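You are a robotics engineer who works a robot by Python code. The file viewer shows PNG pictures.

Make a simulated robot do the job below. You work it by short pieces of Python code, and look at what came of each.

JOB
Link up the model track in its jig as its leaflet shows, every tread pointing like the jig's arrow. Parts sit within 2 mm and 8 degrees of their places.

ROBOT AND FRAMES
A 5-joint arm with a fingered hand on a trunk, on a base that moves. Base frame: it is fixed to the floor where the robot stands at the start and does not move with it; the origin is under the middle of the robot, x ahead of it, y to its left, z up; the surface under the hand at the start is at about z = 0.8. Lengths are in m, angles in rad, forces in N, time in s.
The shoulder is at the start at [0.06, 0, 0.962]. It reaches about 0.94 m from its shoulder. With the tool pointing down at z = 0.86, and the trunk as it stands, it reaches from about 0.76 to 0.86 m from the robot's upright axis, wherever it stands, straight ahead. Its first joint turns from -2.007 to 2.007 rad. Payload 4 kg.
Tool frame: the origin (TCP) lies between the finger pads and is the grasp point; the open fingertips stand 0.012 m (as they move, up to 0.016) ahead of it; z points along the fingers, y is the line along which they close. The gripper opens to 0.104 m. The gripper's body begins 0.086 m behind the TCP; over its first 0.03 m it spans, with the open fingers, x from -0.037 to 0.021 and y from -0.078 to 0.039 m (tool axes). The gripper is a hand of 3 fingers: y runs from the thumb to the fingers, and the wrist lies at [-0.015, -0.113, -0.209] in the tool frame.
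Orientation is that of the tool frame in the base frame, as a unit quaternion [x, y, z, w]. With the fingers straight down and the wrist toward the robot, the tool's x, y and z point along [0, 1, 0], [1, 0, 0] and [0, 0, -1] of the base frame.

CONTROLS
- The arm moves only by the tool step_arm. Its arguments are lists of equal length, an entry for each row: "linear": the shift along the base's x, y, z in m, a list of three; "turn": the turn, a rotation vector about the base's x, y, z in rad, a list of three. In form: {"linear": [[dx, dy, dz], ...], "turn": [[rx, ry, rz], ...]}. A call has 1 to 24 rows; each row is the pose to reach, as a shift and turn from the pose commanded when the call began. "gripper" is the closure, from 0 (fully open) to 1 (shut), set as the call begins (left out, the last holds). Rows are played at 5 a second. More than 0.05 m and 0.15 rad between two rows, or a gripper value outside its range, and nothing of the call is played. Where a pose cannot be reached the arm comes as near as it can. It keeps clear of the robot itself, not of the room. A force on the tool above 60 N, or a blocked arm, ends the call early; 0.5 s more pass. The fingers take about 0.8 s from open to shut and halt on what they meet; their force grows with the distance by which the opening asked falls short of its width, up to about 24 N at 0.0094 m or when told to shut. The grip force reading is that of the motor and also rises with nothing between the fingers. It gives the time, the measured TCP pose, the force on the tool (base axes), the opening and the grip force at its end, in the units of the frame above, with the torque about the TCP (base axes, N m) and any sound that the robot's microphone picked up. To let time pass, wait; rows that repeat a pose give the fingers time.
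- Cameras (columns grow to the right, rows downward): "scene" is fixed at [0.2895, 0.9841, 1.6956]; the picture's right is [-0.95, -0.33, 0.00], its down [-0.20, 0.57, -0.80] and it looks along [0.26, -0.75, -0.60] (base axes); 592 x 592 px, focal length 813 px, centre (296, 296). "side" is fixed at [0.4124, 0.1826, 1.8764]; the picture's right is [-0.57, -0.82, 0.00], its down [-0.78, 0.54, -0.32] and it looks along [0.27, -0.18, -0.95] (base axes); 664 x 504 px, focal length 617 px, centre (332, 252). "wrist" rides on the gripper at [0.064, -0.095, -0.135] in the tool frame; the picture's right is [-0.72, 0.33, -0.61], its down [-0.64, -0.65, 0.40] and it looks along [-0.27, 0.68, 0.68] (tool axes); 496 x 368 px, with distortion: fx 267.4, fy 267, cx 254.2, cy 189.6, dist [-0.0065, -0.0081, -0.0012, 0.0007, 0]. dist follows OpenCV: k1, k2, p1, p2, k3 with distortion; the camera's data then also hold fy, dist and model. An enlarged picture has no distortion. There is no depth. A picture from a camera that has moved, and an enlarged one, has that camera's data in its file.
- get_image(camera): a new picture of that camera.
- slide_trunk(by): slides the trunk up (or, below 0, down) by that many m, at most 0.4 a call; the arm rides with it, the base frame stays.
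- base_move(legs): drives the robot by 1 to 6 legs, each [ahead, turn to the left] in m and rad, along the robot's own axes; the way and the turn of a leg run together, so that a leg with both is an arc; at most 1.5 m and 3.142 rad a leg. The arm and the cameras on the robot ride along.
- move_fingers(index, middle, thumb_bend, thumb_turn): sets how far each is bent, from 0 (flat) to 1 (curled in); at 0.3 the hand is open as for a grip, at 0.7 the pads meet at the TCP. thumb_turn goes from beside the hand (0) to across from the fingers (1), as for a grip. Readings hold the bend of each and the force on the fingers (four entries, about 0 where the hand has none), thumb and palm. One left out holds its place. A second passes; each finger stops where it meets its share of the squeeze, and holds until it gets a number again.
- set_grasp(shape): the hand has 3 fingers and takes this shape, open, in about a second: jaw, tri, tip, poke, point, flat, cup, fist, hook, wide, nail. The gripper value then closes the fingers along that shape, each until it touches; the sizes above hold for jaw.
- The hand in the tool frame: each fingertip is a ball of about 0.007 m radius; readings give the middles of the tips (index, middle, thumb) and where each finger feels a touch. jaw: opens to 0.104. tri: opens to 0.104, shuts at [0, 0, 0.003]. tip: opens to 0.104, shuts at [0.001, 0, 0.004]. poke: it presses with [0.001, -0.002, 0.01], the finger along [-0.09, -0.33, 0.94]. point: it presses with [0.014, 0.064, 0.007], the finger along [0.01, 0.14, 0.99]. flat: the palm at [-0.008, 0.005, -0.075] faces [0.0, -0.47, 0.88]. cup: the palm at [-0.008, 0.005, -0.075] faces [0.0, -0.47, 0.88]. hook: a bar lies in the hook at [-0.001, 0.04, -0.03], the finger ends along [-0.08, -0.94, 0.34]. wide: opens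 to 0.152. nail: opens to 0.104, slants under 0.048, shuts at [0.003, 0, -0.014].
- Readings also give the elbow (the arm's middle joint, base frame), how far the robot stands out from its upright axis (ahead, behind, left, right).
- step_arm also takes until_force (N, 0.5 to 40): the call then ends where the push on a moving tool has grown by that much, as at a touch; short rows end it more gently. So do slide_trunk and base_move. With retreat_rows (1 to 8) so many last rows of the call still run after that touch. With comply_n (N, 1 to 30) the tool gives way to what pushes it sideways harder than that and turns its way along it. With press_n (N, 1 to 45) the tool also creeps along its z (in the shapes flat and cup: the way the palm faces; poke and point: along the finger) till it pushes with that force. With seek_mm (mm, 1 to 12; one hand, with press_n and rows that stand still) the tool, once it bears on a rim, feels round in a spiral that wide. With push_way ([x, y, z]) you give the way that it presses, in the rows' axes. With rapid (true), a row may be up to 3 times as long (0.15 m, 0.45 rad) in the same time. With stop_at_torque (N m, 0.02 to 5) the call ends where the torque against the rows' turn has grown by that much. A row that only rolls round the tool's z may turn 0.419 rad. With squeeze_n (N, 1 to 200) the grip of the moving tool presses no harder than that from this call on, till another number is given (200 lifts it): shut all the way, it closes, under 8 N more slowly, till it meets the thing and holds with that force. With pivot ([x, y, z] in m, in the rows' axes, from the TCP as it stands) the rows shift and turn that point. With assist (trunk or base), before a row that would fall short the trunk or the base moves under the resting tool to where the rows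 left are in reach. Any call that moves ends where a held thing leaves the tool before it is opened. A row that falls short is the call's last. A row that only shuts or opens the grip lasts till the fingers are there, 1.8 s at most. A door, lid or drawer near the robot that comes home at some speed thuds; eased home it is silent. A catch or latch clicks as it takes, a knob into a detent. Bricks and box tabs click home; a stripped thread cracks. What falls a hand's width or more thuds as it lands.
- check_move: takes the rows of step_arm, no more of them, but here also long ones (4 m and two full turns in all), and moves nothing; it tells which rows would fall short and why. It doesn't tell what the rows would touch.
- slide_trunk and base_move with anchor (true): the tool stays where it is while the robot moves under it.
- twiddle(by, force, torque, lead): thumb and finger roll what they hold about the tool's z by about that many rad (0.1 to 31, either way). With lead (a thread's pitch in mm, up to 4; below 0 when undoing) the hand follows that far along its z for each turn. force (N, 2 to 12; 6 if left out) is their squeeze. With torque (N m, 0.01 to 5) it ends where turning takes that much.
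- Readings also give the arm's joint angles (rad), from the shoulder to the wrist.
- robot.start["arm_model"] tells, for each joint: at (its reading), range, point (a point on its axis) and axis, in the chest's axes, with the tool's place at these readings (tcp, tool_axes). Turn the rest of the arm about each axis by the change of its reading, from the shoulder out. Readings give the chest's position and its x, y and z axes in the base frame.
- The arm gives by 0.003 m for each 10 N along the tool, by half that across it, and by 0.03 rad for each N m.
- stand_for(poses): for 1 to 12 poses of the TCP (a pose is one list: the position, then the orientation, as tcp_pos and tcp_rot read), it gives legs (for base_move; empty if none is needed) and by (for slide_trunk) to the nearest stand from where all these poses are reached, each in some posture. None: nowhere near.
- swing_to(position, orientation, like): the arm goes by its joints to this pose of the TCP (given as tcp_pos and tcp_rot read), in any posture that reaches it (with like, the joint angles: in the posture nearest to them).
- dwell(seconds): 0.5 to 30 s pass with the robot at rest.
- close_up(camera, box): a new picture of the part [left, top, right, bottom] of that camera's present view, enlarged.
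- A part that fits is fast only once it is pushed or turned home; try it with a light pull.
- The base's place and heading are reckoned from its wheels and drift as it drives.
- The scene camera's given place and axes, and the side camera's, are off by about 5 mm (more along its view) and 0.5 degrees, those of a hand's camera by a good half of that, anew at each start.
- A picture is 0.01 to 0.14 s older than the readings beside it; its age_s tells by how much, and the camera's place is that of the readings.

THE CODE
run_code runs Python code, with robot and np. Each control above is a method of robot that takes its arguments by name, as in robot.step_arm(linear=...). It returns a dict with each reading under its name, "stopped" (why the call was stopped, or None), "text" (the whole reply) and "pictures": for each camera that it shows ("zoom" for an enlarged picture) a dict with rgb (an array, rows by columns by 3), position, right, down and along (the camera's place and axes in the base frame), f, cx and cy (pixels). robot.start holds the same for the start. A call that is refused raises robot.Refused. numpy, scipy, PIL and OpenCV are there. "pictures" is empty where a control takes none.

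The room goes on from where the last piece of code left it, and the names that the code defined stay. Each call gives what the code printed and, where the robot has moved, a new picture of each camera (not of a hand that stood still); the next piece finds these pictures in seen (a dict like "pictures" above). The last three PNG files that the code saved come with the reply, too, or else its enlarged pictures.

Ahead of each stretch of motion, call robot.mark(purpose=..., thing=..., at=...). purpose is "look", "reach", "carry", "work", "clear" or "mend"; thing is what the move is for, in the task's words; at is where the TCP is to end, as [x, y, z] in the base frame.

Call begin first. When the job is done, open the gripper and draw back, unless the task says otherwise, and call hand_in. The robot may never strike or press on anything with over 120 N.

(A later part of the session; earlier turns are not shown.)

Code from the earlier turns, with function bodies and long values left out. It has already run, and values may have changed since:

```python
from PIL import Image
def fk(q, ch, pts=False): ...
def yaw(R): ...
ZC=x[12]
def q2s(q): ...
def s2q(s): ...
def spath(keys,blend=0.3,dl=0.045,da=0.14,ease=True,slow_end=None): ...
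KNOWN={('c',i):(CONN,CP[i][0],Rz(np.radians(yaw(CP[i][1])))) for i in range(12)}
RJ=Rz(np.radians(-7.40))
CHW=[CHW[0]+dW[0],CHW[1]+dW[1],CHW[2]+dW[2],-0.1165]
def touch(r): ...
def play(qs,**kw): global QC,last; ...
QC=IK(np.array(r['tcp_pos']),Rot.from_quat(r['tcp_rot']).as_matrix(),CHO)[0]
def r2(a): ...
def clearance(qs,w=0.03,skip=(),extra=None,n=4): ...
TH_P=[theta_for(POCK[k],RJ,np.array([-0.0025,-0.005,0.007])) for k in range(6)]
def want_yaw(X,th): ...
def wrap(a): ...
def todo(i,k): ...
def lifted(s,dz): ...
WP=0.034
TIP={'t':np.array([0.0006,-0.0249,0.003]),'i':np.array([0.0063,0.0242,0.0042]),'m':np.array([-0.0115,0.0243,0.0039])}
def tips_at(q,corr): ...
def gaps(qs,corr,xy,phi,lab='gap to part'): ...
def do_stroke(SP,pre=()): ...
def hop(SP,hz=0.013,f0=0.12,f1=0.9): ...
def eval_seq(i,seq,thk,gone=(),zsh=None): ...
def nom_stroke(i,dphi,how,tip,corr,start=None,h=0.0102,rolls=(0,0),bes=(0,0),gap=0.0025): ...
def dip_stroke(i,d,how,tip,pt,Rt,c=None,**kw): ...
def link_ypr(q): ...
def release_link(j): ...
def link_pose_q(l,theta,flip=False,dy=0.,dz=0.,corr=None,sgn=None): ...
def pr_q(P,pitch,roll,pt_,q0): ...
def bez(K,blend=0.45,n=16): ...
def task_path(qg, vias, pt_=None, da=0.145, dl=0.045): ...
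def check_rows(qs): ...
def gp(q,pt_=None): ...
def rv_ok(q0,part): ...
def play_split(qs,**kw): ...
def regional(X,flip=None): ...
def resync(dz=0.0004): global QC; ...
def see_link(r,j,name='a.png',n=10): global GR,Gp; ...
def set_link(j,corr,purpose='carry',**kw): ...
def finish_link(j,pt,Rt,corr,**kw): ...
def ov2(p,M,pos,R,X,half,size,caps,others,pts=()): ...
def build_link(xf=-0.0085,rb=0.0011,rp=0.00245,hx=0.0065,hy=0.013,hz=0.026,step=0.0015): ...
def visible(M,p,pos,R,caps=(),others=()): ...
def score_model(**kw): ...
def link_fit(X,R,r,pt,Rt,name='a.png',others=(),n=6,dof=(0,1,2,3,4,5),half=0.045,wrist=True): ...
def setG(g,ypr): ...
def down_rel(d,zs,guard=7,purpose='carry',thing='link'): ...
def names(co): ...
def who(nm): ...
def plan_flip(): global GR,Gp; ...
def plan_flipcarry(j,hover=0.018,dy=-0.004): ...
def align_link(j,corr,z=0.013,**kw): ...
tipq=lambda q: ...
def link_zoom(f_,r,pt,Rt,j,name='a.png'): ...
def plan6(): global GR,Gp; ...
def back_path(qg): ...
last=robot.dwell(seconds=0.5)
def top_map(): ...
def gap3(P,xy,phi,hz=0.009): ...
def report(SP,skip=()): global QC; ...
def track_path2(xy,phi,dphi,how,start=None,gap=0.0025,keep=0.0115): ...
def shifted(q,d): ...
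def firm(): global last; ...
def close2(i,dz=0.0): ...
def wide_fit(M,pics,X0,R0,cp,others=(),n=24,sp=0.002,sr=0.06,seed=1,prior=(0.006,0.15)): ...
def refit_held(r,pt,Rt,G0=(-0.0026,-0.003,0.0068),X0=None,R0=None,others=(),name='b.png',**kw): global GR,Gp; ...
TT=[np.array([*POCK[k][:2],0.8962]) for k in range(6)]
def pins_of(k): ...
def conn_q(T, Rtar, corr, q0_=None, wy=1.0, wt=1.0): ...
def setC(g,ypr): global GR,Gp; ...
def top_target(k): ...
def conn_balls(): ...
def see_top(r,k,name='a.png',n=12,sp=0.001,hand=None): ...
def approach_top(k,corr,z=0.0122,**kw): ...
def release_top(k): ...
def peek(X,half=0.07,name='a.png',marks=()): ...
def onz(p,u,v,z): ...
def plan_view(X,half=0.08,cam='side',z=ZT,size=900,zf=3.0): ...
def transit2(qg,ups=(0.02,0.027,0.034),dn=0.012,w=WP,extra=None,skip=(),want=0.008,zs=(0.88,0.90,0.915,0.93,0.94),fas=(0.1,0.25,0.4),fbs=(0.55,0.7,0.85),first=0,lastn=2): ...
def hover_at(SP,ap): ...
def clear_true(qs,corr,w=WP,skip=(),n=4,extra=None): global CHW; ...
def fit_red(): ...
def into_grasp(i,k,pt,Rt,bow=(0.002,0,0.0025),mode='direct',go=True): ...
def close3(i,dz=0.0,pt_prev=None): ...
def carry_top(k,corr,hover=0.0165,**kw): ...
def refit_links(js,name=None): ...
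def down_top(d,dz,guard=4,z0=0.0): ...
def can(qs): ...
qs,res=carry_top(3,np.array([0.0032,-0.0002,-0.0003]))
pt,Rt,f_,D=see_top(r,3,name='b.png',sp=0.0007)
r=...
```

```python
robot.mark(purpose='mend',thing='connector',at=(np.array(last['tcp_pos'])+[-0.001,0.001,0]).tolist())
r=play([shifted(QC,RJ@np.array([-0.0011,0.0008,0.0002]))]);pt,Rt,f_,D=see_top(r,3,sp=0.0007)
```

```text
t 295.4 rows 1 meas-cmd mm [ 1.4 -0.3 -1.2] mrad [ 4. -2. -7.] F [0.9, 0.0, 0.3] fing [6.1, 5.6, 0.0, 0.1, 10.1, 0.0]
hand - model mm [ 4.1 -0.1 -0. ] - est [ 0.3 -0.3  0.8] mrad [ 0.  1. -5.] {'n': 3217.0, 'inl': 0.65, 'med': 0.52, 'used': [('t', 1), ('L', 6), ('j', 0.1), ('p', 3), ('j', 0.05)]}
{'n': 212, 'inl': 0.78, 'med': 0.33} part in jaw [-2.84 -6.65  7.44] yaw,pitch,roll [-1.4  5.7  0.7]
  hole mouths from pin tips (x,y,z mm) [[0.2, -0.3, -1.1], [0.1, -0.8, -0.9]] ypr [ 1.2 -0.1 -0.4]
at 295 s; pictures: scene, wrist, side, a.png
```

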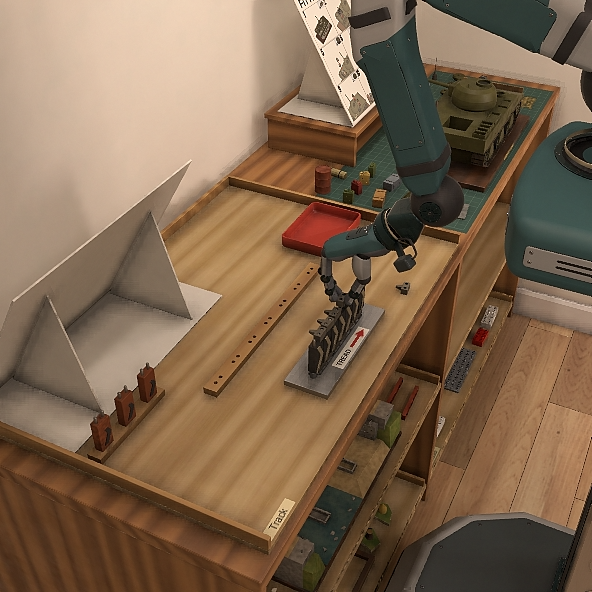

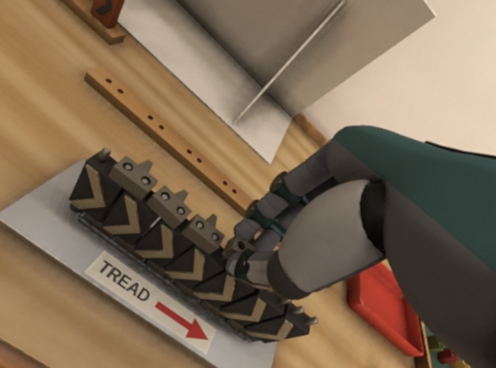

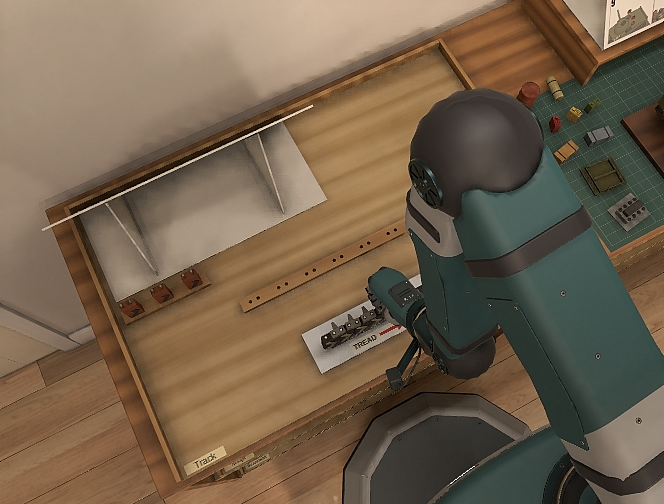

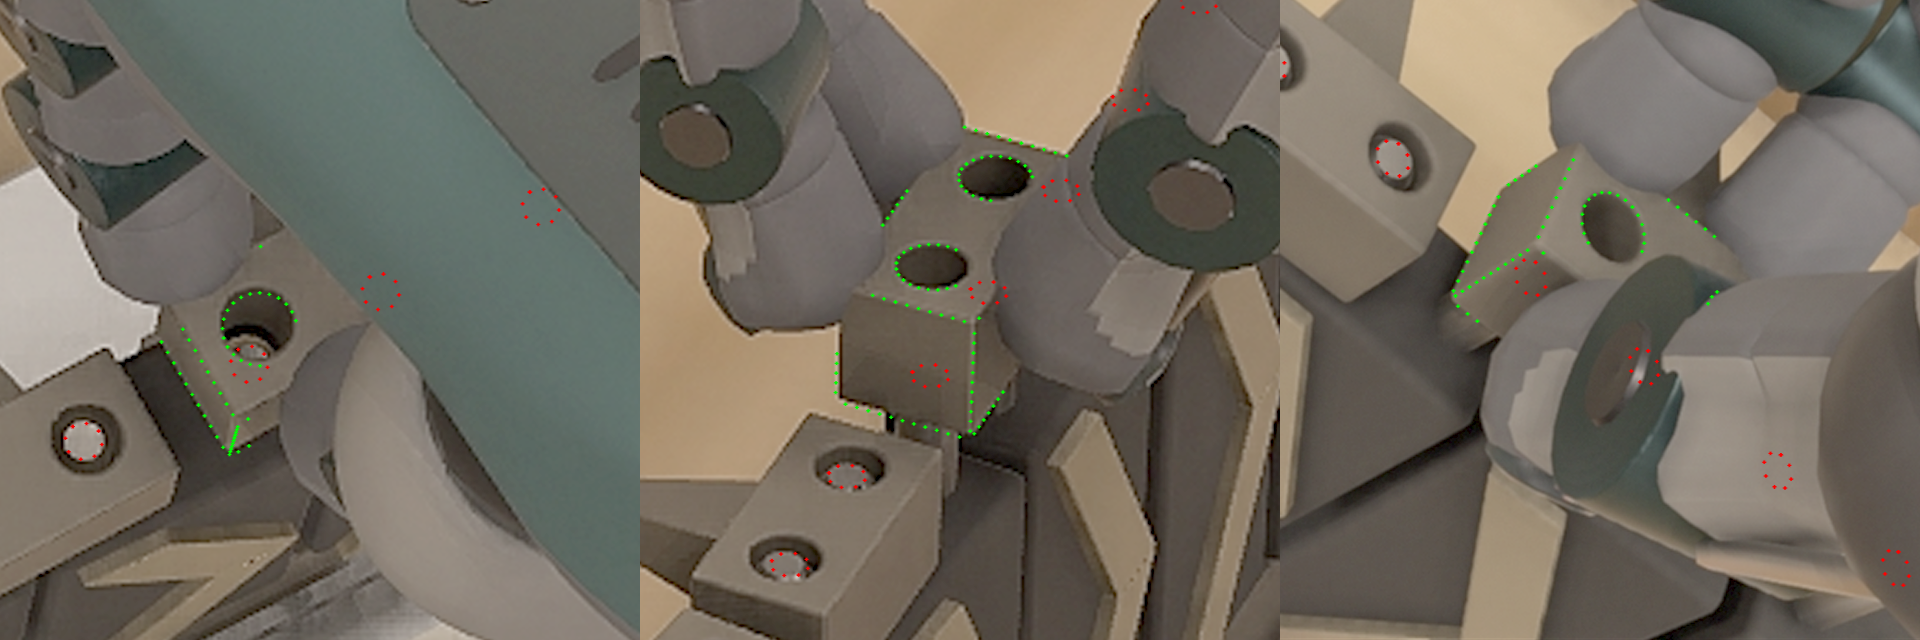

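```python
robot.mark(purpose='carry',thing='connector',at=(np.array(last['tcp_pos'])+[0,0,-0.009]).tolist())
r=down_top((-0.0002,0.0005),0.0092,guard=5);pt,Rt,f_,D=see_top(r,3,name='b.png',sp=0.0007)
if D[:,2].max()<-8: r,pt,Rt=release_top(3)
```

```text
t 296.9 rows 5 meas-cmd mm [ 1.3 -1.7  0.9] mrad [-2.  1. -1.] F [-0.3, -0.1, -0.1] fing [6.0, 5.6, 0.0, 0.2, 10.2, 0.0]
touch [[0.0042, 0.0021, 0.0037], [-0.0092, 0.0019, 0.004], [0.0001, -0.0117, 0.0038]]
hand - model mm [ 3.7 -0.3  0.8] - est [-0.4  0.3  0.3] mrad [-2. -3.  0.] {'n': 3084.0, 'inl': 0.7, 'med': 0.48, 'used': [('t', 1), ('L', 6), ('j', 0.1), ('p', 3), ('j', 0.05)]}
{'n': 209, 'inl': 0.81, 'med': 0.32} part in jaw [-2.43 -6.81  7.29] yaw,pitch,roll [-2.1  5.8  0.5]
  hole mouths from pin tips (x,y,z mm) [[-0.5, 0.3, -9.4], [-0.6, -0.2, -9.1]] ypr [ 0.9 -0.3 -0.5]
t 298.1 rows 1 meas-cmd mm [ 1.3 -1.7  0.9] mrad [-2.  1. -1.] F [-0.6, 0.7, -0.2] fing [0.1, 0.0, 0.0, 0.0, 0.1, 0.1]
hand - model mm [ 3.7 -0.2  0.9] - est [-0.4  0.3  0.3] mrad [-3. -1. -0.] {'n': 3107.0, 'inl': 0.68, 'med': 0.49, 'used': [('t', 1), ('L', 6), ('j', 0.1), ('p', 3), ('j', 0.05)]}
{'n': 471, 'inl': 0.86, 'med': 0.3} off target (jig axes) mm [-0.21  0.16 -0.4 ] ypr [ 3.8 -0.2  0. ]
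at 298 s; pictures: scene, wrist, side, b.png, a.png
```

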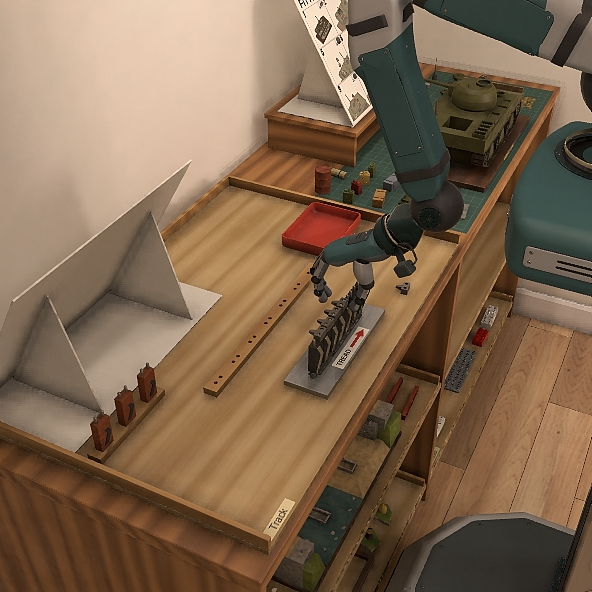

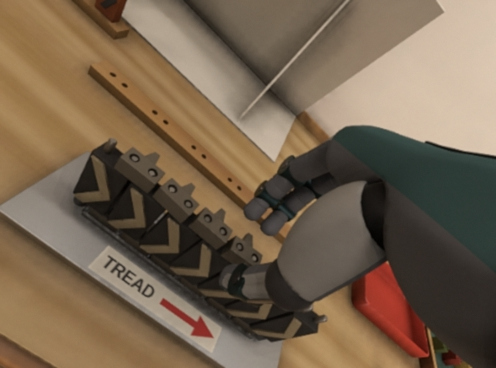

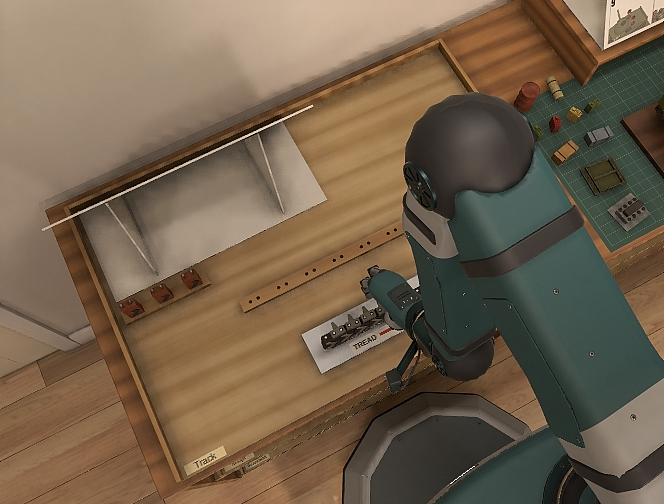

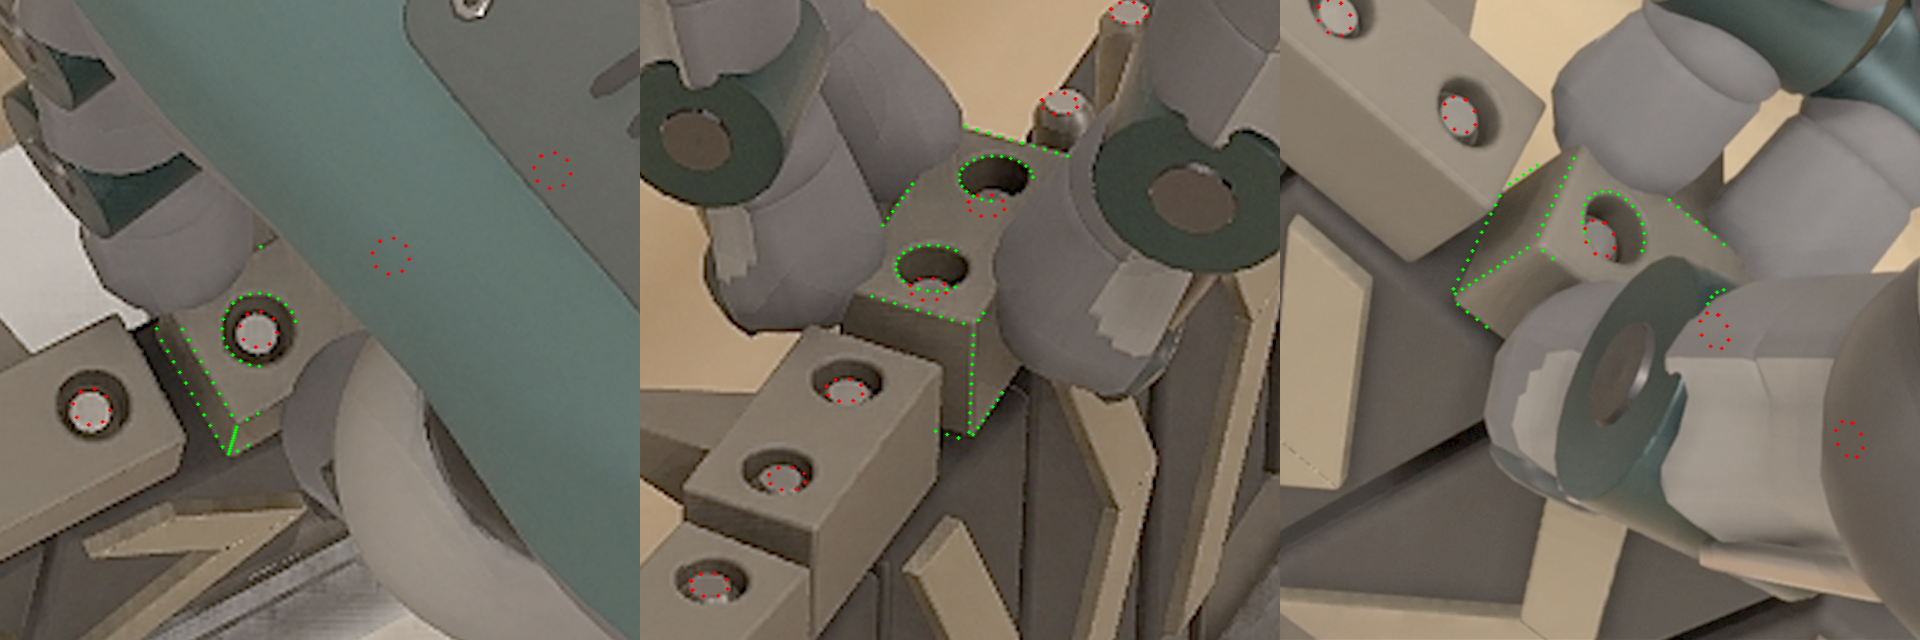

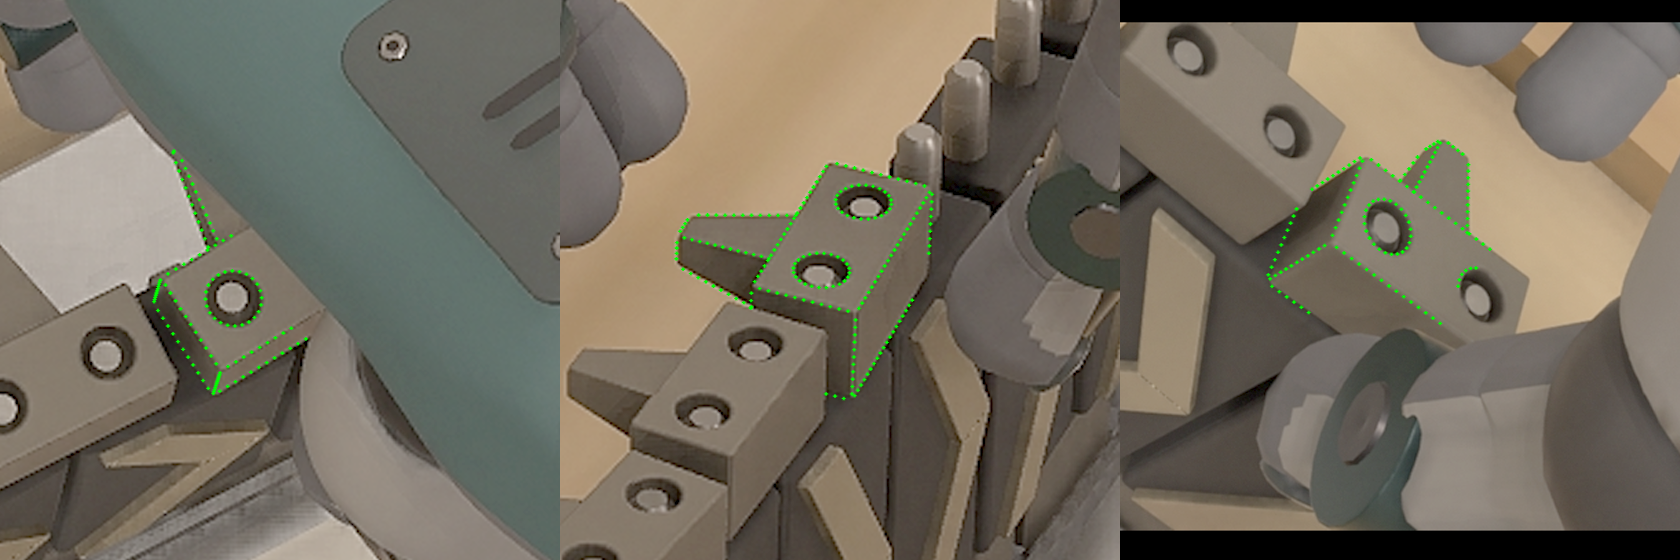

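```python
c3=regional(KNOWN[('c',3)][1],flip=False)[:3];print(c3*1000,KNOWN[('c',3)][1],yaw(KNOWN[('c',3)][2]))
SP=nom_stroke(3,np.radians(156),'front','m',c3);report(SP);print(SP['W'][::20].round(3).tolist())
print(eval_seq(3,[('front','m',np.radians(100)),('front','t',np.radians(56))],TH_P[4]))
SP=nom_stroke(3,np.radians(55),'front','m',c3)
qh=s2q(lifted(q2s(SP['qs'][0]),0.014));ap=transit2(qh);res=clearance(ap,WP,n=6);g_=gaps(ap[-4:]+SP['qs'][:1],c3,SP['X'],SP['phi0'])
print([gp(q).round(3).tolist() for q in ap],qh.round(2))
Image.fromarray(plan_view(np.array([0.54,-0.29]),half=0.14,zf=2.0,cam='scene')).save('a.png')
```

```text
[ 2.7643 -0.1933 -0.2115] [ 0.5734 -0.3009  0.8201] 159.85176232662627
len 113.3 turn 125.7 +- 33.0 ends [ 0.5389 -0.3413] ball in part [-13.   -8.1] +- [19.3 11.6]
   t [27.6, 28.3, 29.3, 30.8, 32.1, 33.6, 35.1, 36.8, 38.2, 39.6, 40.4, 41.2, 41.7, 42.5, 43.0, 43.8, 44.3, 45.0, 45.5, 46.2, 46.7, 47.4, 47.8, 48.4, 48.7, 49.2, 49.5, 49.9, 50.1, 50.4, 50.5, 50.2, 49.5, 48.5]
   i [12.5, 12.7, 13.2, 13.8, 14.2, 14.7, 15.1, 15.6, 15.9, 16.3, 16.6, 17.0, 17.2, 17.4, 17.6, 17.6, 17.5, 17.3, 16.9, 16.4, 15.7, 14.9, 14.0, 13.0, 11.9, 10.7, 9.4, 8.1, 6.6, 5.2, 3.7, 2.2, 0.7, -0.8]
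   turn [1, 6, 11, 15, 20, 25, 30, 34, 39, 43, 48, 53, 58, 62, 67, 71, 76, 81, 86, 90, 95, 100, 104, 109, 114, 118, 123, 127, 132, 137, 141, 146, 151, 155]
clearance [('table', 2.8, 2), (('c', 2), 24.4, 6), ('tray', 31.8, 1), ('rimR', 44.6, 17), (('L', 6), 61.1, 3)] of 17
[[0.591, -0.297], [0.578, -0.288], [0.562, -0.285], [0.546, -0.287], [0.533, -0.296], [0.523, -0.309], [0.52, -0.324], [0.523, -0.34]]
((np.float64(0.004941157230321942), 'hand1'), np.float64(0.4628481411070213), np.float64(0.2013615188921128), array([ 0.5436, -0.3428]), np.float64(5.512653200826215))
len 41.6 turn 54.2 +- 6.3 ends [ 0.5479 -0.3005] ball in part [-13.   -9.5] +- [3.2 2.5]
transit (0.02, 0.915, 0.1, 0.55) mid clearance 7.9 rows 10
clearance [(('t', 3), 5.9, 1), (('c', 3), 6.8, 10), (('L', 3), 7.0, 1), (('t', 2), 7.1, 1), (('L', 4), 7.7, 1), (('L', 6), 7.9, 3)] of 10
gap to part {'t': np.float64(25.3), 'i': np.float64(13.8), 'm': np.float64(2.3)}
[[0.562, -0.02, 0.918], [0.574, -0.051, 0.92], [0.585, -0.094, 0.918], [0.59, -0.138, 0.915], [0.591, -0.18, 0.901], [0.587, -0.219, 0.88], [0.582, -0.248, 0.864], [0.577, -0.266, 0.855], [0.575, -0.274, 0.847], [0.575, -0.274, 0.839]] [ 0.53  1.22  2.04 -0.76 -0.  ]
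at 298 s; pictures: a.png
```

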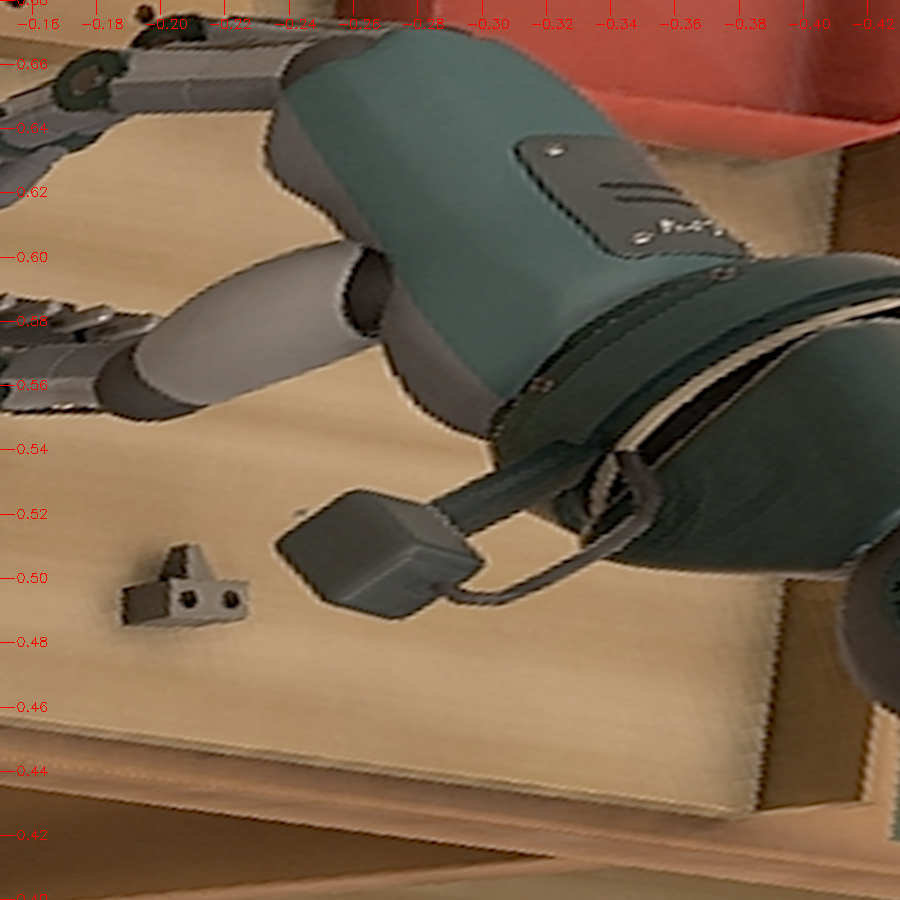

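```python
r,pt,Rt=hover_at(SP,ap)
```

```text
t 300.4 rows 10 meas-cmd mm [ 0.3 -1.4  0.3] mrad [ 1.  3. -2.] F [0.6, 1.0, 0.6] fing [0.1, 0.0, 0.0, 0.0, 0.1, 0.1]
no landmarks; est - model [ 2.9 -0.9  0.5] {'n': 0}
fixed {'n': 83, 'inl': 0.94, 'med': 0.13} 159.7 wrist {'n': 65, 'inl': 0.97, 'med': 0.13} 159.0 diff [-1.2  0.6  0. ] plan
conn 3 [ 0.5733 -0.3011  0.8201] yaw 159.2 {'n': 161, 'inl': 0.93, 'med': 0.2} | off guess [-0.2 -0.2] -0.6 corr [ 1.7 -0.2  0.5]
tips in part {'t': [29.3, -35.4, 25.9], 'i': [-19.4, -27.0, 24.5], 'm': [-14.4, -9.9, 24.9]}
tip corr [ 1.6 -0.3  0.5]
at 300 s; pictures: scene, wrist, side, a.png
```

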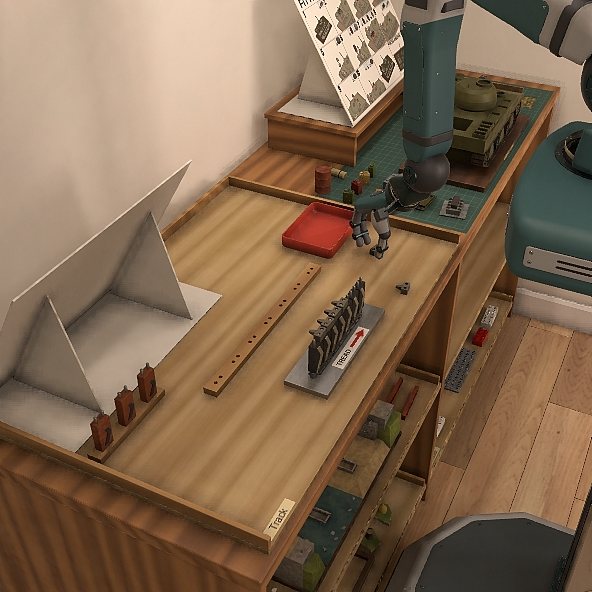

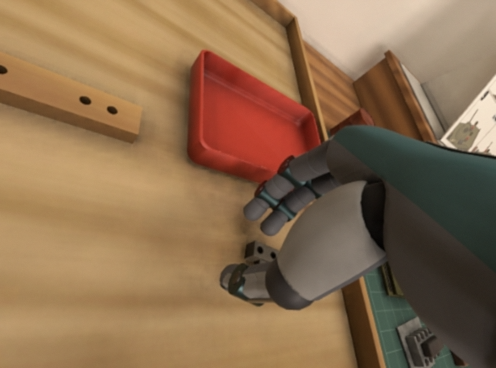

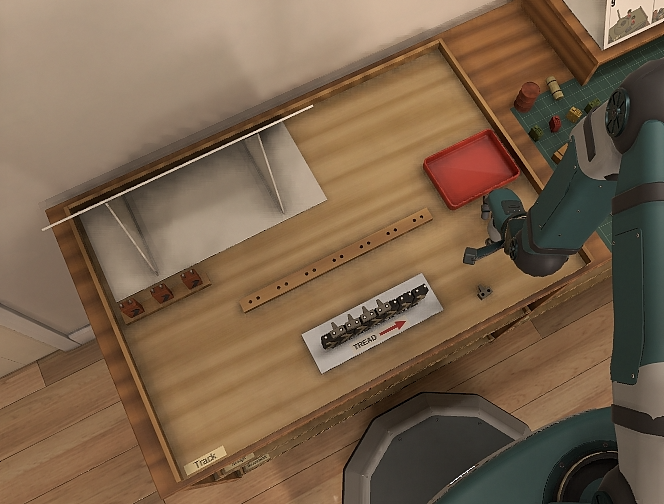

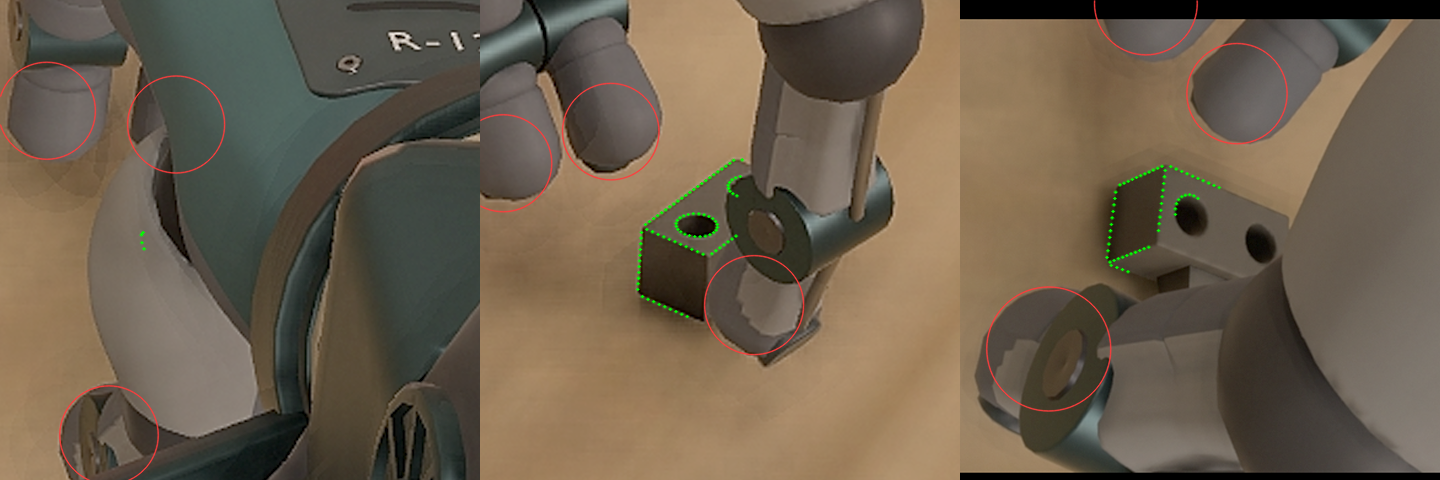

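```python
r,pt,Rt=dip_stroke(3,50,'front','m',pt,Rt,c=np.array([0.0019,-0.0003,0.0003]));todo(3,4)
```

```text
len 38.1 turn 49.3 +- 5.1 ends [ 0.55   -0.2994] ball in part [-13.   -9.6] +- [2.4 2.4]
clearance [('table', 2.3, 4), (('c', 2), 24.6, 8), ('tray', 28.1, 2), (('L', 6), 60.6, 5)] of 8
t 302.5 rows 8 meas-cmd mm [ 0.2 -1.  -0.1] mrad [-1.  2.  0.] F [-0.7, 0.3, -0.4] fing [0.0, 0.0, 0.0, 0.1, 0.0, 0.0]
no landmarks; est - model [ 3.  -0.8  0.5] {'n': 0}
fixed {'n': 90, 'inl': 0.93, 'med': 0.2} -148.5 wrist {'n': 41, 'inl': 0.95, 'med': 0.16} -148.9 diff [-1.  1.  0.] plan
conn 3 [ 0.5481 -0.2975  0.8201] yaw -148.5 {'n': 90, 'inl': 0.93, 'med': 0.2} | off guess [-1.9  1.9] 3.0 corr [ 3.  -0.8  0.5]
tips in part {'t': [-9.1, -55.9, 11.3], 'i': [-31.2, -11.6, 10.1], 'm': [-14.5, -5.5, 10.5]}
turned 52.3 of 49.3 tip off plan [ 1.1 -0.5  0.3]
left to turn 106.5
at 302 s; pictures: scene, wrist, side, a.png
```

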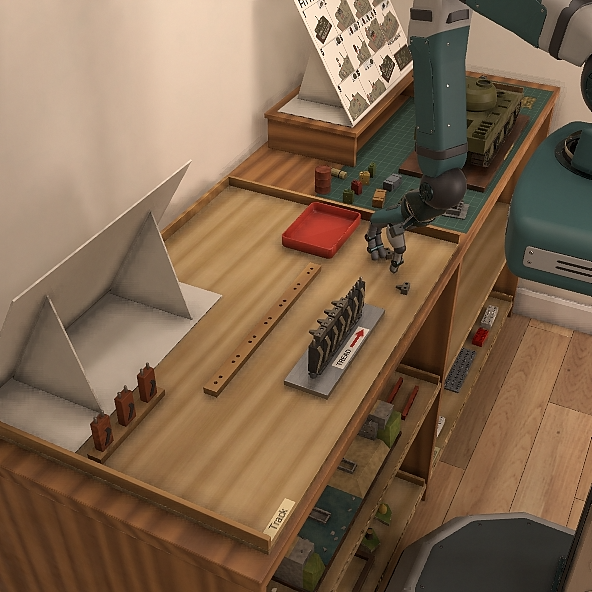

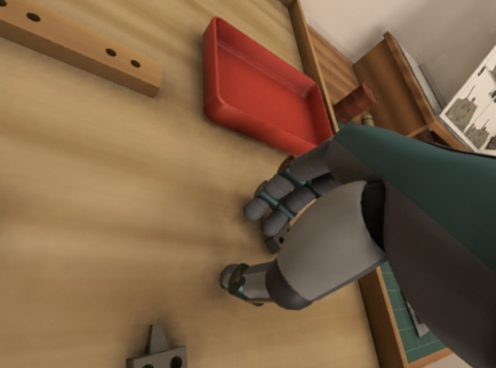

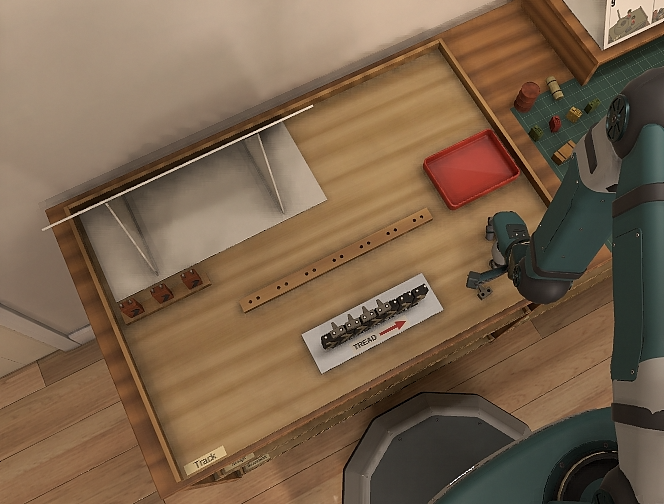

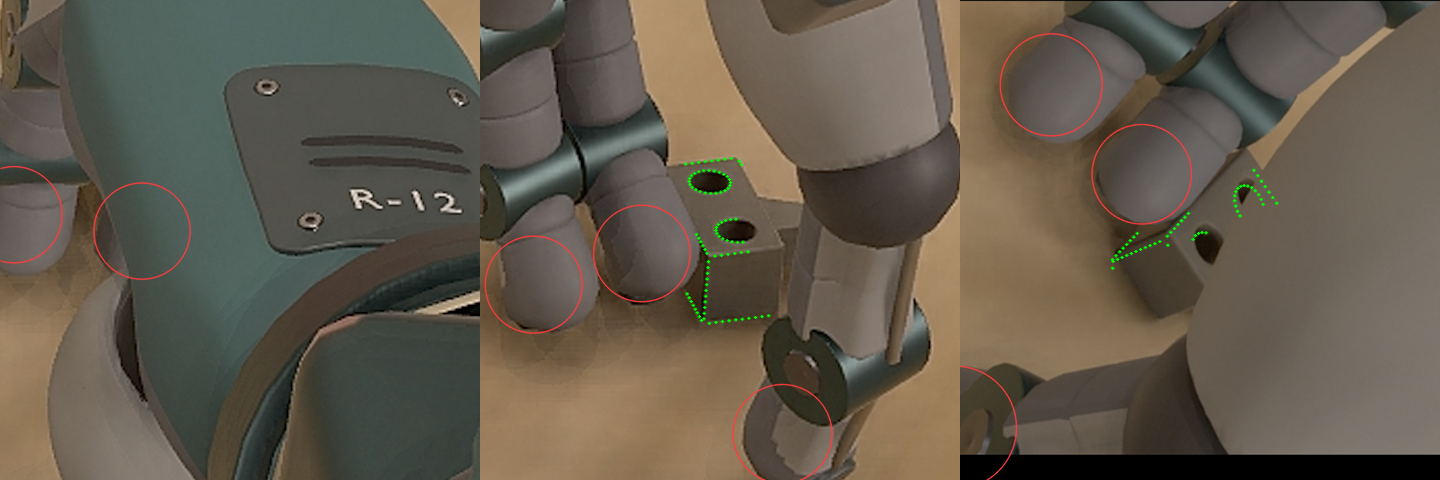

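```python
pt=pt+np.array([-0.001,0.001,0])
for sq in ([('front','t',104)],[('front','m',25),('front','t',79)],[('front','m',50),('front','t',54)],[('back','i',110)],[('front','m',25),('back','i',82)],[('front','m',45),('back','i',61)],[('front','m',45),('horn','i',61)],[('horn','i',107)],[('front','m',45),('horn','t',61)]):
    dm,L,trav,xy,phi=eval_seq(3,[(h,t,np.radians(d)) for h,t,d in sq],TH_P[4])
    print(sq,round(dm[0]*1000,1),dm[1],'travel',round(trav,3),xy.round(3),'left',round(np.degrees(wrap(want_yaw(np.r_[xy,ZC],TH_P[4])-phi)),1))
SP=nom_stroke(3,np.radians(104),'front','t',np.array([0.002,0,0.0004]));report(SP)
```

```text
[('front', 't', 104)] 9.2 hand0 travel 0.089 [ 0.541 -0.338] left -1.9
[('front', 'm', 25), ('front', 't', 79)] 9.2 hand1 travel 0.168 [ 0.541 -0.338] left -1.9
[('front', 'm', 50), ('front', 't', 54)] 9.2 hand1 travel 0.166 [ 0.541 -0.338] left -1.9
[('back', 'i', 110)] -1.3 self0 travel 0.083 [ 0.548 -0.258] left 0.6
[('front', 'm', 25), ('back', 'i', 82)] -1.3 self1 travel 0.158 [ 0.533 -0.274] left 0.6
[('front', 'm', 45), ('back', 'i', 61)] -1.3 self1 travel 0.155 [ 0.527 -0.29 ] left -0.7
[('front', 'm', 45), ('horn', 'i', 61)] 13.8 self1 travel 0.161 [ 0.551 -0.305] left 0.0
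[('horn', 'i', 107)] 11.6 self0 travel 0.086 [ 0.575 -0.294] left 2.1
[('front', 'm', 45), ('horn', 't', 61)] 16.4 hand1 travel 0.212 [ 0.551 -0.305] left 0.0
len 76.4 turn 101.4 +- 12.3 ends [ 0.5368 -0.3396] ball in part [-13.  -9.] +- [7.3 4.3]
   i [28.1, 26.5, 24.8, 23.2, 21.9, 20.7, 20.0, 19.0, 17.8, 16.0, 14.7, 13.6, 13.4, 13.5, 13.6, 11.4, 10.0, 9.2, 9.2, 10.0, 10.8, 11.9]
   m [22.7, 22.1, 21.4, 20.4, 19.2, 17.4, 16.1, 15.0, 14.7, 14.7, 14.9, 12.7, 11.3, 10.4, 10.4, 11.1, 12.0, 13.1, 14.7, 16.8, 19.0, 21.6]
   turn [1, 7, 12, 16, 21, 26, 31, 36, 41, 45, 50, 55, 60, 65, 70, 75, 80, 84, 89, 94, 99, 104]
clearance [('table', 1.3, 11), ('rimR', 5.8, 11), ('tray', 32.2, 1), (('c', 2), 66.4, 2), (('L', 6), 79.2, 1)] of 11
at 302 s; pictures: none, as the robot has not moved
```

```python
c3=np.array([0.002,0.0,0.0004])
SP=nom_stroke(3,np.radians(55),'front','t',c3,h=0.0105)
pre=hop(SP,hz=0.012);res=clear_true(pre+SP['qs'][1:],c3,skip=[('c',3)]);print(len(pre),[{k:(KNOWN[('c',3)][2].T@(v-KNOWN[('c',3)][1])*1000).round(0).tolist() for k,v in tips_at(q,c3).items()} for q in pre])
s0=q2s(QC);s1=q2s(SP['qs'][0]);flat=spath([s0,lifted(s0+(s1-s0)*0.5,0.002),s1]);gaps([QC]+flat,c3,SP['X'],SP['phi0']);print(len(flat),[{k:round(gap3(v,SP['X'],SP['phi0'])*1000,1) for k,v in tips_at(q,c3).items()} for q in flat])
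```

```text
len 41.6 turn 54.0 +- 2.9 ends [ 0.5318 -0.3175] ball in part [-13.   -9.6] +- [0.1 1.5]
gap to part {'t': np.float64(2.2), 'i': np.float64(17.9), 'm': np.float64(1.2)}
clearance [('table', 2.0, 7), ('tray', 27.6, 5), (('c', 2), 31.0, 1), ('rimR', 41.3, 11)] of 11
5 [{'t': [-10.0, -50.0, 16.0], 'i': [-32.0, -6.0, 14.0], 'm': [-15.0, 1.0, 15.0]}, {'t': [-13.0, -31.0, 16.0], 'i': [-34.0, 13.0, 15.0], 'm': [-17.0, 19.0, 16.0]}, {'t': [-14.0, -18.0, 16.0], 'i': [-36.0, 27.0, 15.0], 'm': [-19.0, 32.0, 15.0]}, {'t': [-15.0, -12.0, 10.0], 'i': [-36.0, 32.0, 9.0], 'm': [-20.0, 38.0, 9.0]}, {'t': [-15.0, -10.0, 4.0], 'i': [-37.0, 35.0, 3.0], 'm': [-20.0, 40.0, 4.0]}]
gap to part {'t': np.float64(2.0), 'i': np.float64(18.1), 'm': np.float64(1.4)}
4 [{'t': np.float64(23.9), 'i': np.float64(19.6), 'm': np.float64(2.8)}, {'t': np.float64(9.3), 'i': np.float64(22.1), 'm': np.float64(9.5)}, {'t': np.float64(2.6), 'i': np.float64(26.7), 'm': np.float64(18.3)}, {'t': np.float64(2.3), 'i': np.float64(30.9), 'm': np.float64(24.4)}]
at 302 s; pictures: none, as the robot has not moved
```

```python
Rc=KNOWN[('c',3)][2];flat=[shifted(q,Rc@np.array([-b,0,0])) for q,b in zip(flat,(0.0015,0.003,0.002,0))]
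gaps([QC]+flat,c3,SP['X'],SP['phi0'])
r,pt,Rt=do_stroke(SP,flat);todo(3,4)
```

```text
gap to part {'t': np.float64(2.3), 'i': np.float64(18.5), 'm': np.float64(1.8)}
t 304.8 rows 10 meas-cmd mm [ 1.1 -0.7  0.4] mrad [-1.  2.  1.] F [0.3, -0.1, 1.1] fing [0.1, 0.0, 0.0, 0.0, 0.0, 0.0]
no landmarks; est - model [ 3.1 -0.1  0.4] {'n': 0}
fixed {'n': 114, 'inl': 0.9, 'med': 0.25} -88.9 wrist {'n': 84, 'inl': 0.93, 'med': 0.25} -88.1 diff [-1.9 -0.1  0. ] plan
conn 3 [ 0.5299 -0.3177  0.8201] yaw -88.3 {'n': 213, 'inl': 0.91, 'med': 0.26} | off guess [-1.9 -0.2] 6.1 corr [ 1.2 -0.2  0.4]
tips in part {'t': [-13.9, -7.3, 10.5], 'i': [17.9, 30.6, 9.2], 'm': [30.2, 17.7, 9.6]}
turned 60.1 of 54.0 tip off plan [-0.8 -0.2  0. ]
left to turn 42.8
at 305 s; pictures: scene, wrist, side, a.png
```

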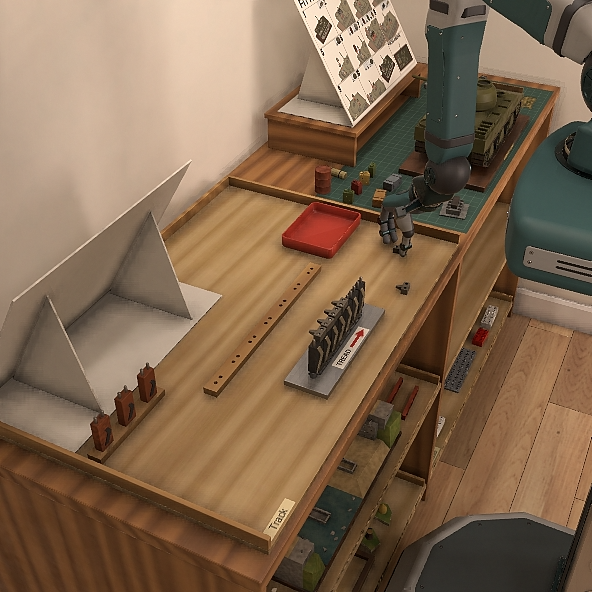

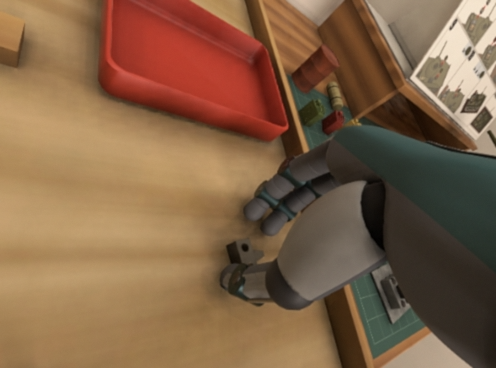

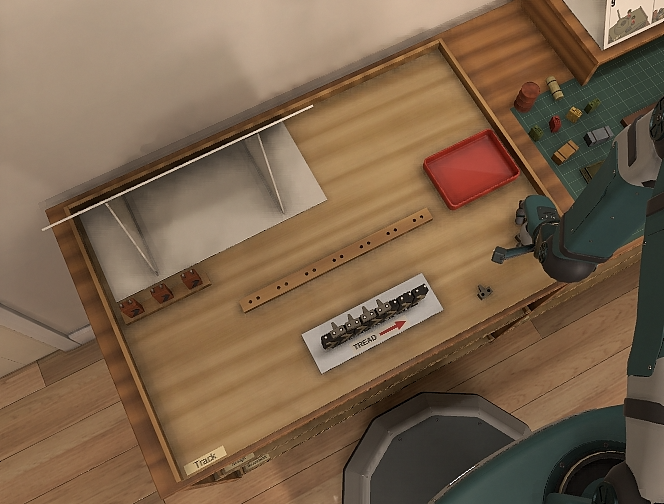

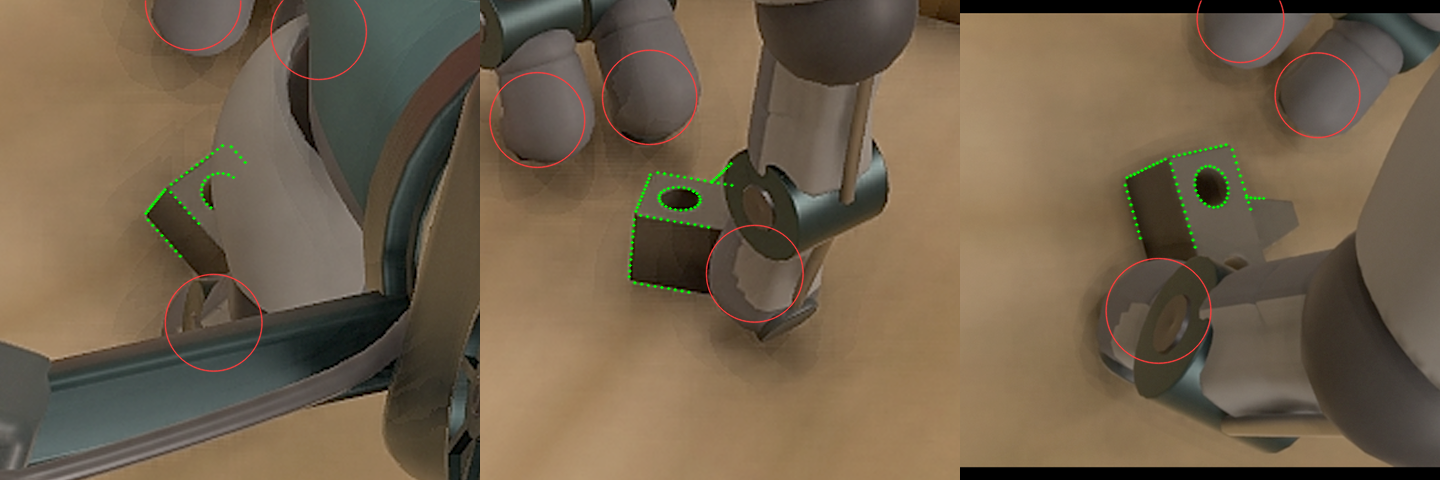

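```python
c3=np.array([0.0014,-0.0001,0.0004])
SP=nom_stroke(3,np.radians(39.5),'front','t',c3,start=pt+Rt@TIP['t'],h=0.0105);res=clear_true(SP['qs'][1:],c3,skip=[('c',3)])
assert dict(res)['rimR'][0]>0.006 and res[0][1][0]>0.001
r,pt,Rt=do_stroke(SP)
for k_ in (4,5): todo(3,k_)
```

```text
len 30.8 turn 38.9 +- 2.7 ends [ 0.5342 -0.336 ] ball in part [-13.   -9.8] +- [0.  1.1]
clearance [('table', 2.0, 5), ('rimR', 10.7, 5), ('tray', 61.2, 1), (('c', 2), 81.6, 1)] of 5
t 306.2 rows 5 meas-cmd mm [-1.8 -1.   0.2] mrad [ 1.  3. -2.] F [-0.6, -0.8, 0.9] fing [0.0, 0.1, 0.0, 0.0, 0.0, 0.1]
no landmarks; est - model [ 0.9 -0.2  0.2] {'n': 0}
fixed {'n': 331, 'inl': 0.93, 'med': 0.23} -46.7 wrist {'n': 191, 'inl': 0.97, 'med': 0.21} -47.0 diff [-1.3 -0.2  0. ] plan
conn 3 [ 0.5321 -0.336   0.8201] yaw -46.8 {'n': 543, 'inl': 0.94, 'med': 0.23} | off guess [-2.1  0.1] 2.6 corr [-0.4 -0.5  0.2]
tips in part {'t': [-12.9, -9.3, 10.3], 'i': [36.3, -4.9, 9.0], 'm': [36.0, -22.7, 9.3]}
turned 41.5 of 38.9 tip off plan [-1.8 -0.3 -0.2]
left to turn -0.2
left to turn 4.4
at 306 s; pictures: scene, wrist, side, a.png
```

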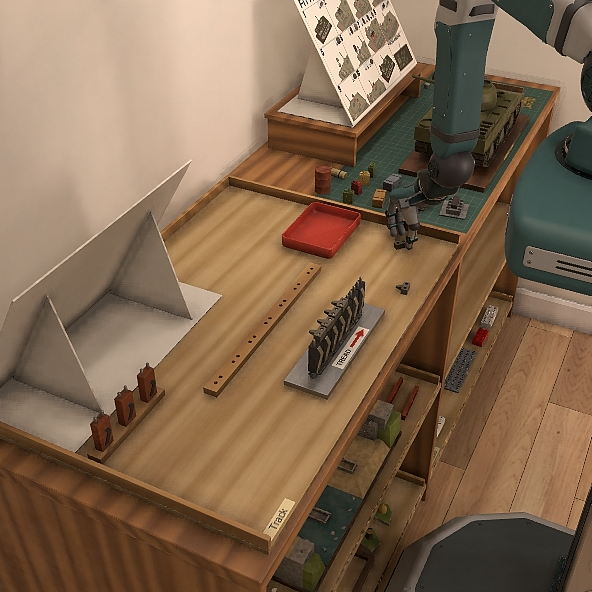

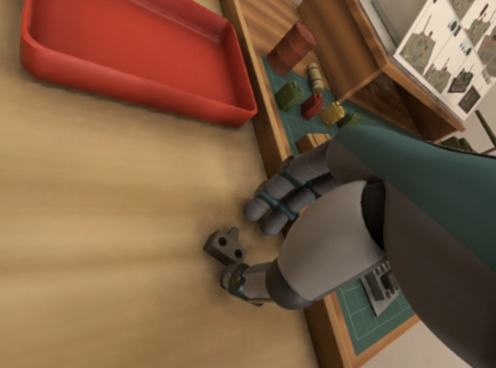

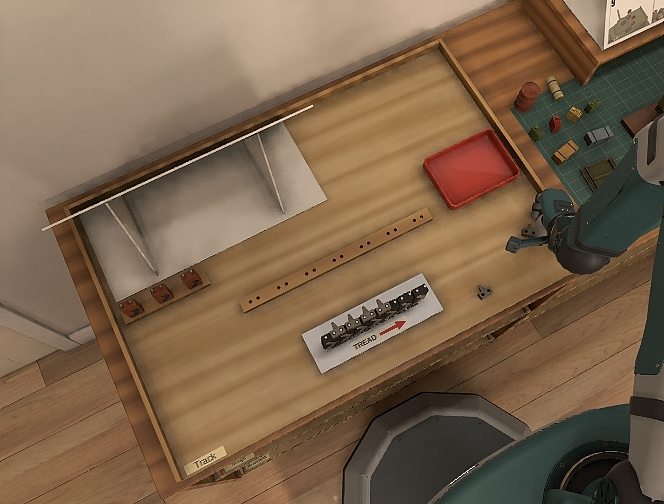

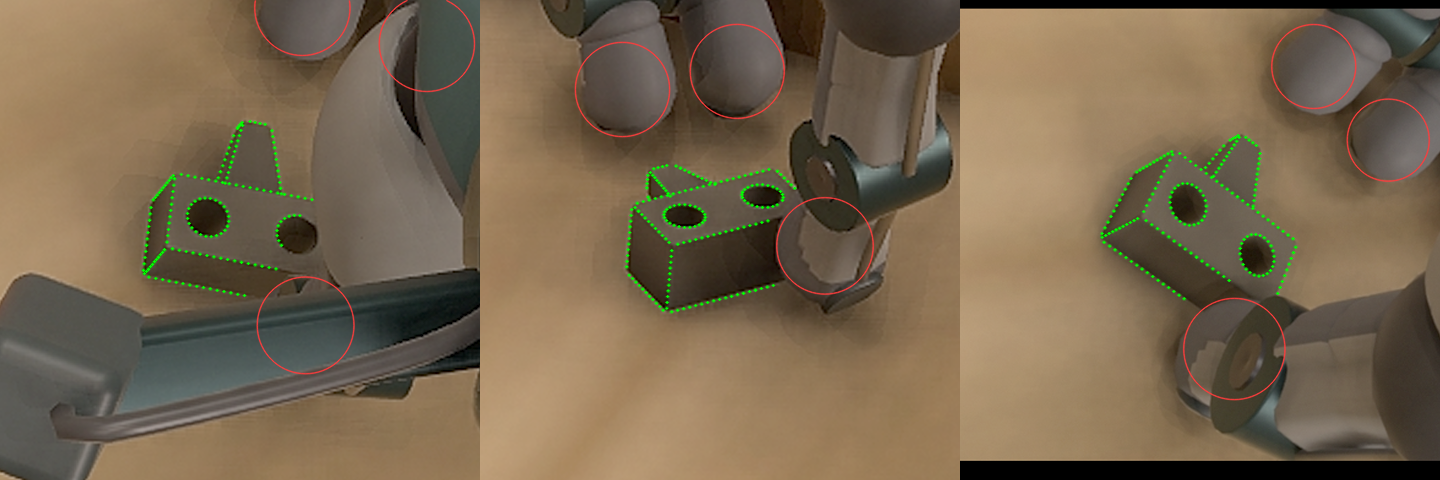

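```python
refit_links((4,5,6),'b.png')
for k_ in (4,5): print(k_,((pins_of(k_)-TT[k_])@RJ*1000).round(1).tolist())
r,pt,Rt=into_grasp(3,4,pt,Rt,bow=(0,0,0))
```

```text
4 {'n': 526, 'inl': 0.95, 'med': 0.18} moved [-0.1 -0.1  0. ] off target (jig axes) mm [0.4  0.33 0.  ] ypr [ 0.6 -0.1 -0.3]
5 {'n': 624, 'inl': 0.96, 'med': 0.16} moved [-0.   0.3 -0. ] off target (jig axes) mm [0.35 0.05 0.  ] ypr [ 1.2  0.  -0.8]
6 {'n': 621, 'inl': 0.97, 'med': 0.18} moved [ 0.1 -0.2 -0.2] off target (jig axes) mm [ 0.1 -0.2  0. ] ypr [ 1.1 -0.  -0.2]
4 [[0.2, 6.7, 4.9], [0.2, -6.2, 4.8]]
5 [[0.5, 6.8, 5.0], [-0.1, -6.7, 4.9]]
tilt 0.2 for 0.2 mismatch -0.1 corr [ 1.2 -0.3 -0. ]
gap to part {'t': np.float64(4.2), 'i': np.float64(5.9), 'm': np.float64(6.1)}
clearance [('table', 1.6, 1), ('rimR', 14.7, 1), ('tray', 60.0, 2), (('c', 2), 93.3, 2)] of 2
t 307.0 rows 2 meas-cmd mm [-0.6 -1.   0.3] mrad [0. 3. 0.] F [-0.5, 0.6, 0.0] fing [0.1, 0.0, 0.0, 0.0, 0.1, 0.1]
no landmarks; est - model [ 1.7 -0.9  0.7] {'n': 0}
fixed {'n': 249, 'inl': 0.91, 'med': 0.27} -47.1 wrist {'n': 161, 'inl': 0.96, 'med': 0.22} -47.2 diff [-1.8 -0.3  0. ] plan
conn 3 [ 0.5321 -0.3359  0.8201] yaw -47.2 {'n': 429, 'inl': 0.92, 'med': 0.25} | off guess [-0.  0.] -0.3 corr [-0.1 -1.2  0.7]
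tips in part {'t': [-20.1, 1.5, 11.0], 'i': [29.0, 7.3, 9.7], 'm': [29.1, -10.5, 10.1]}
part in jaw [-0.92 -4.78  7.99] yaw,pitch,roll [-0.2 -0.1  0.3]
at 307 s; pictures: scene, wrist, side, b.png, a.png
```

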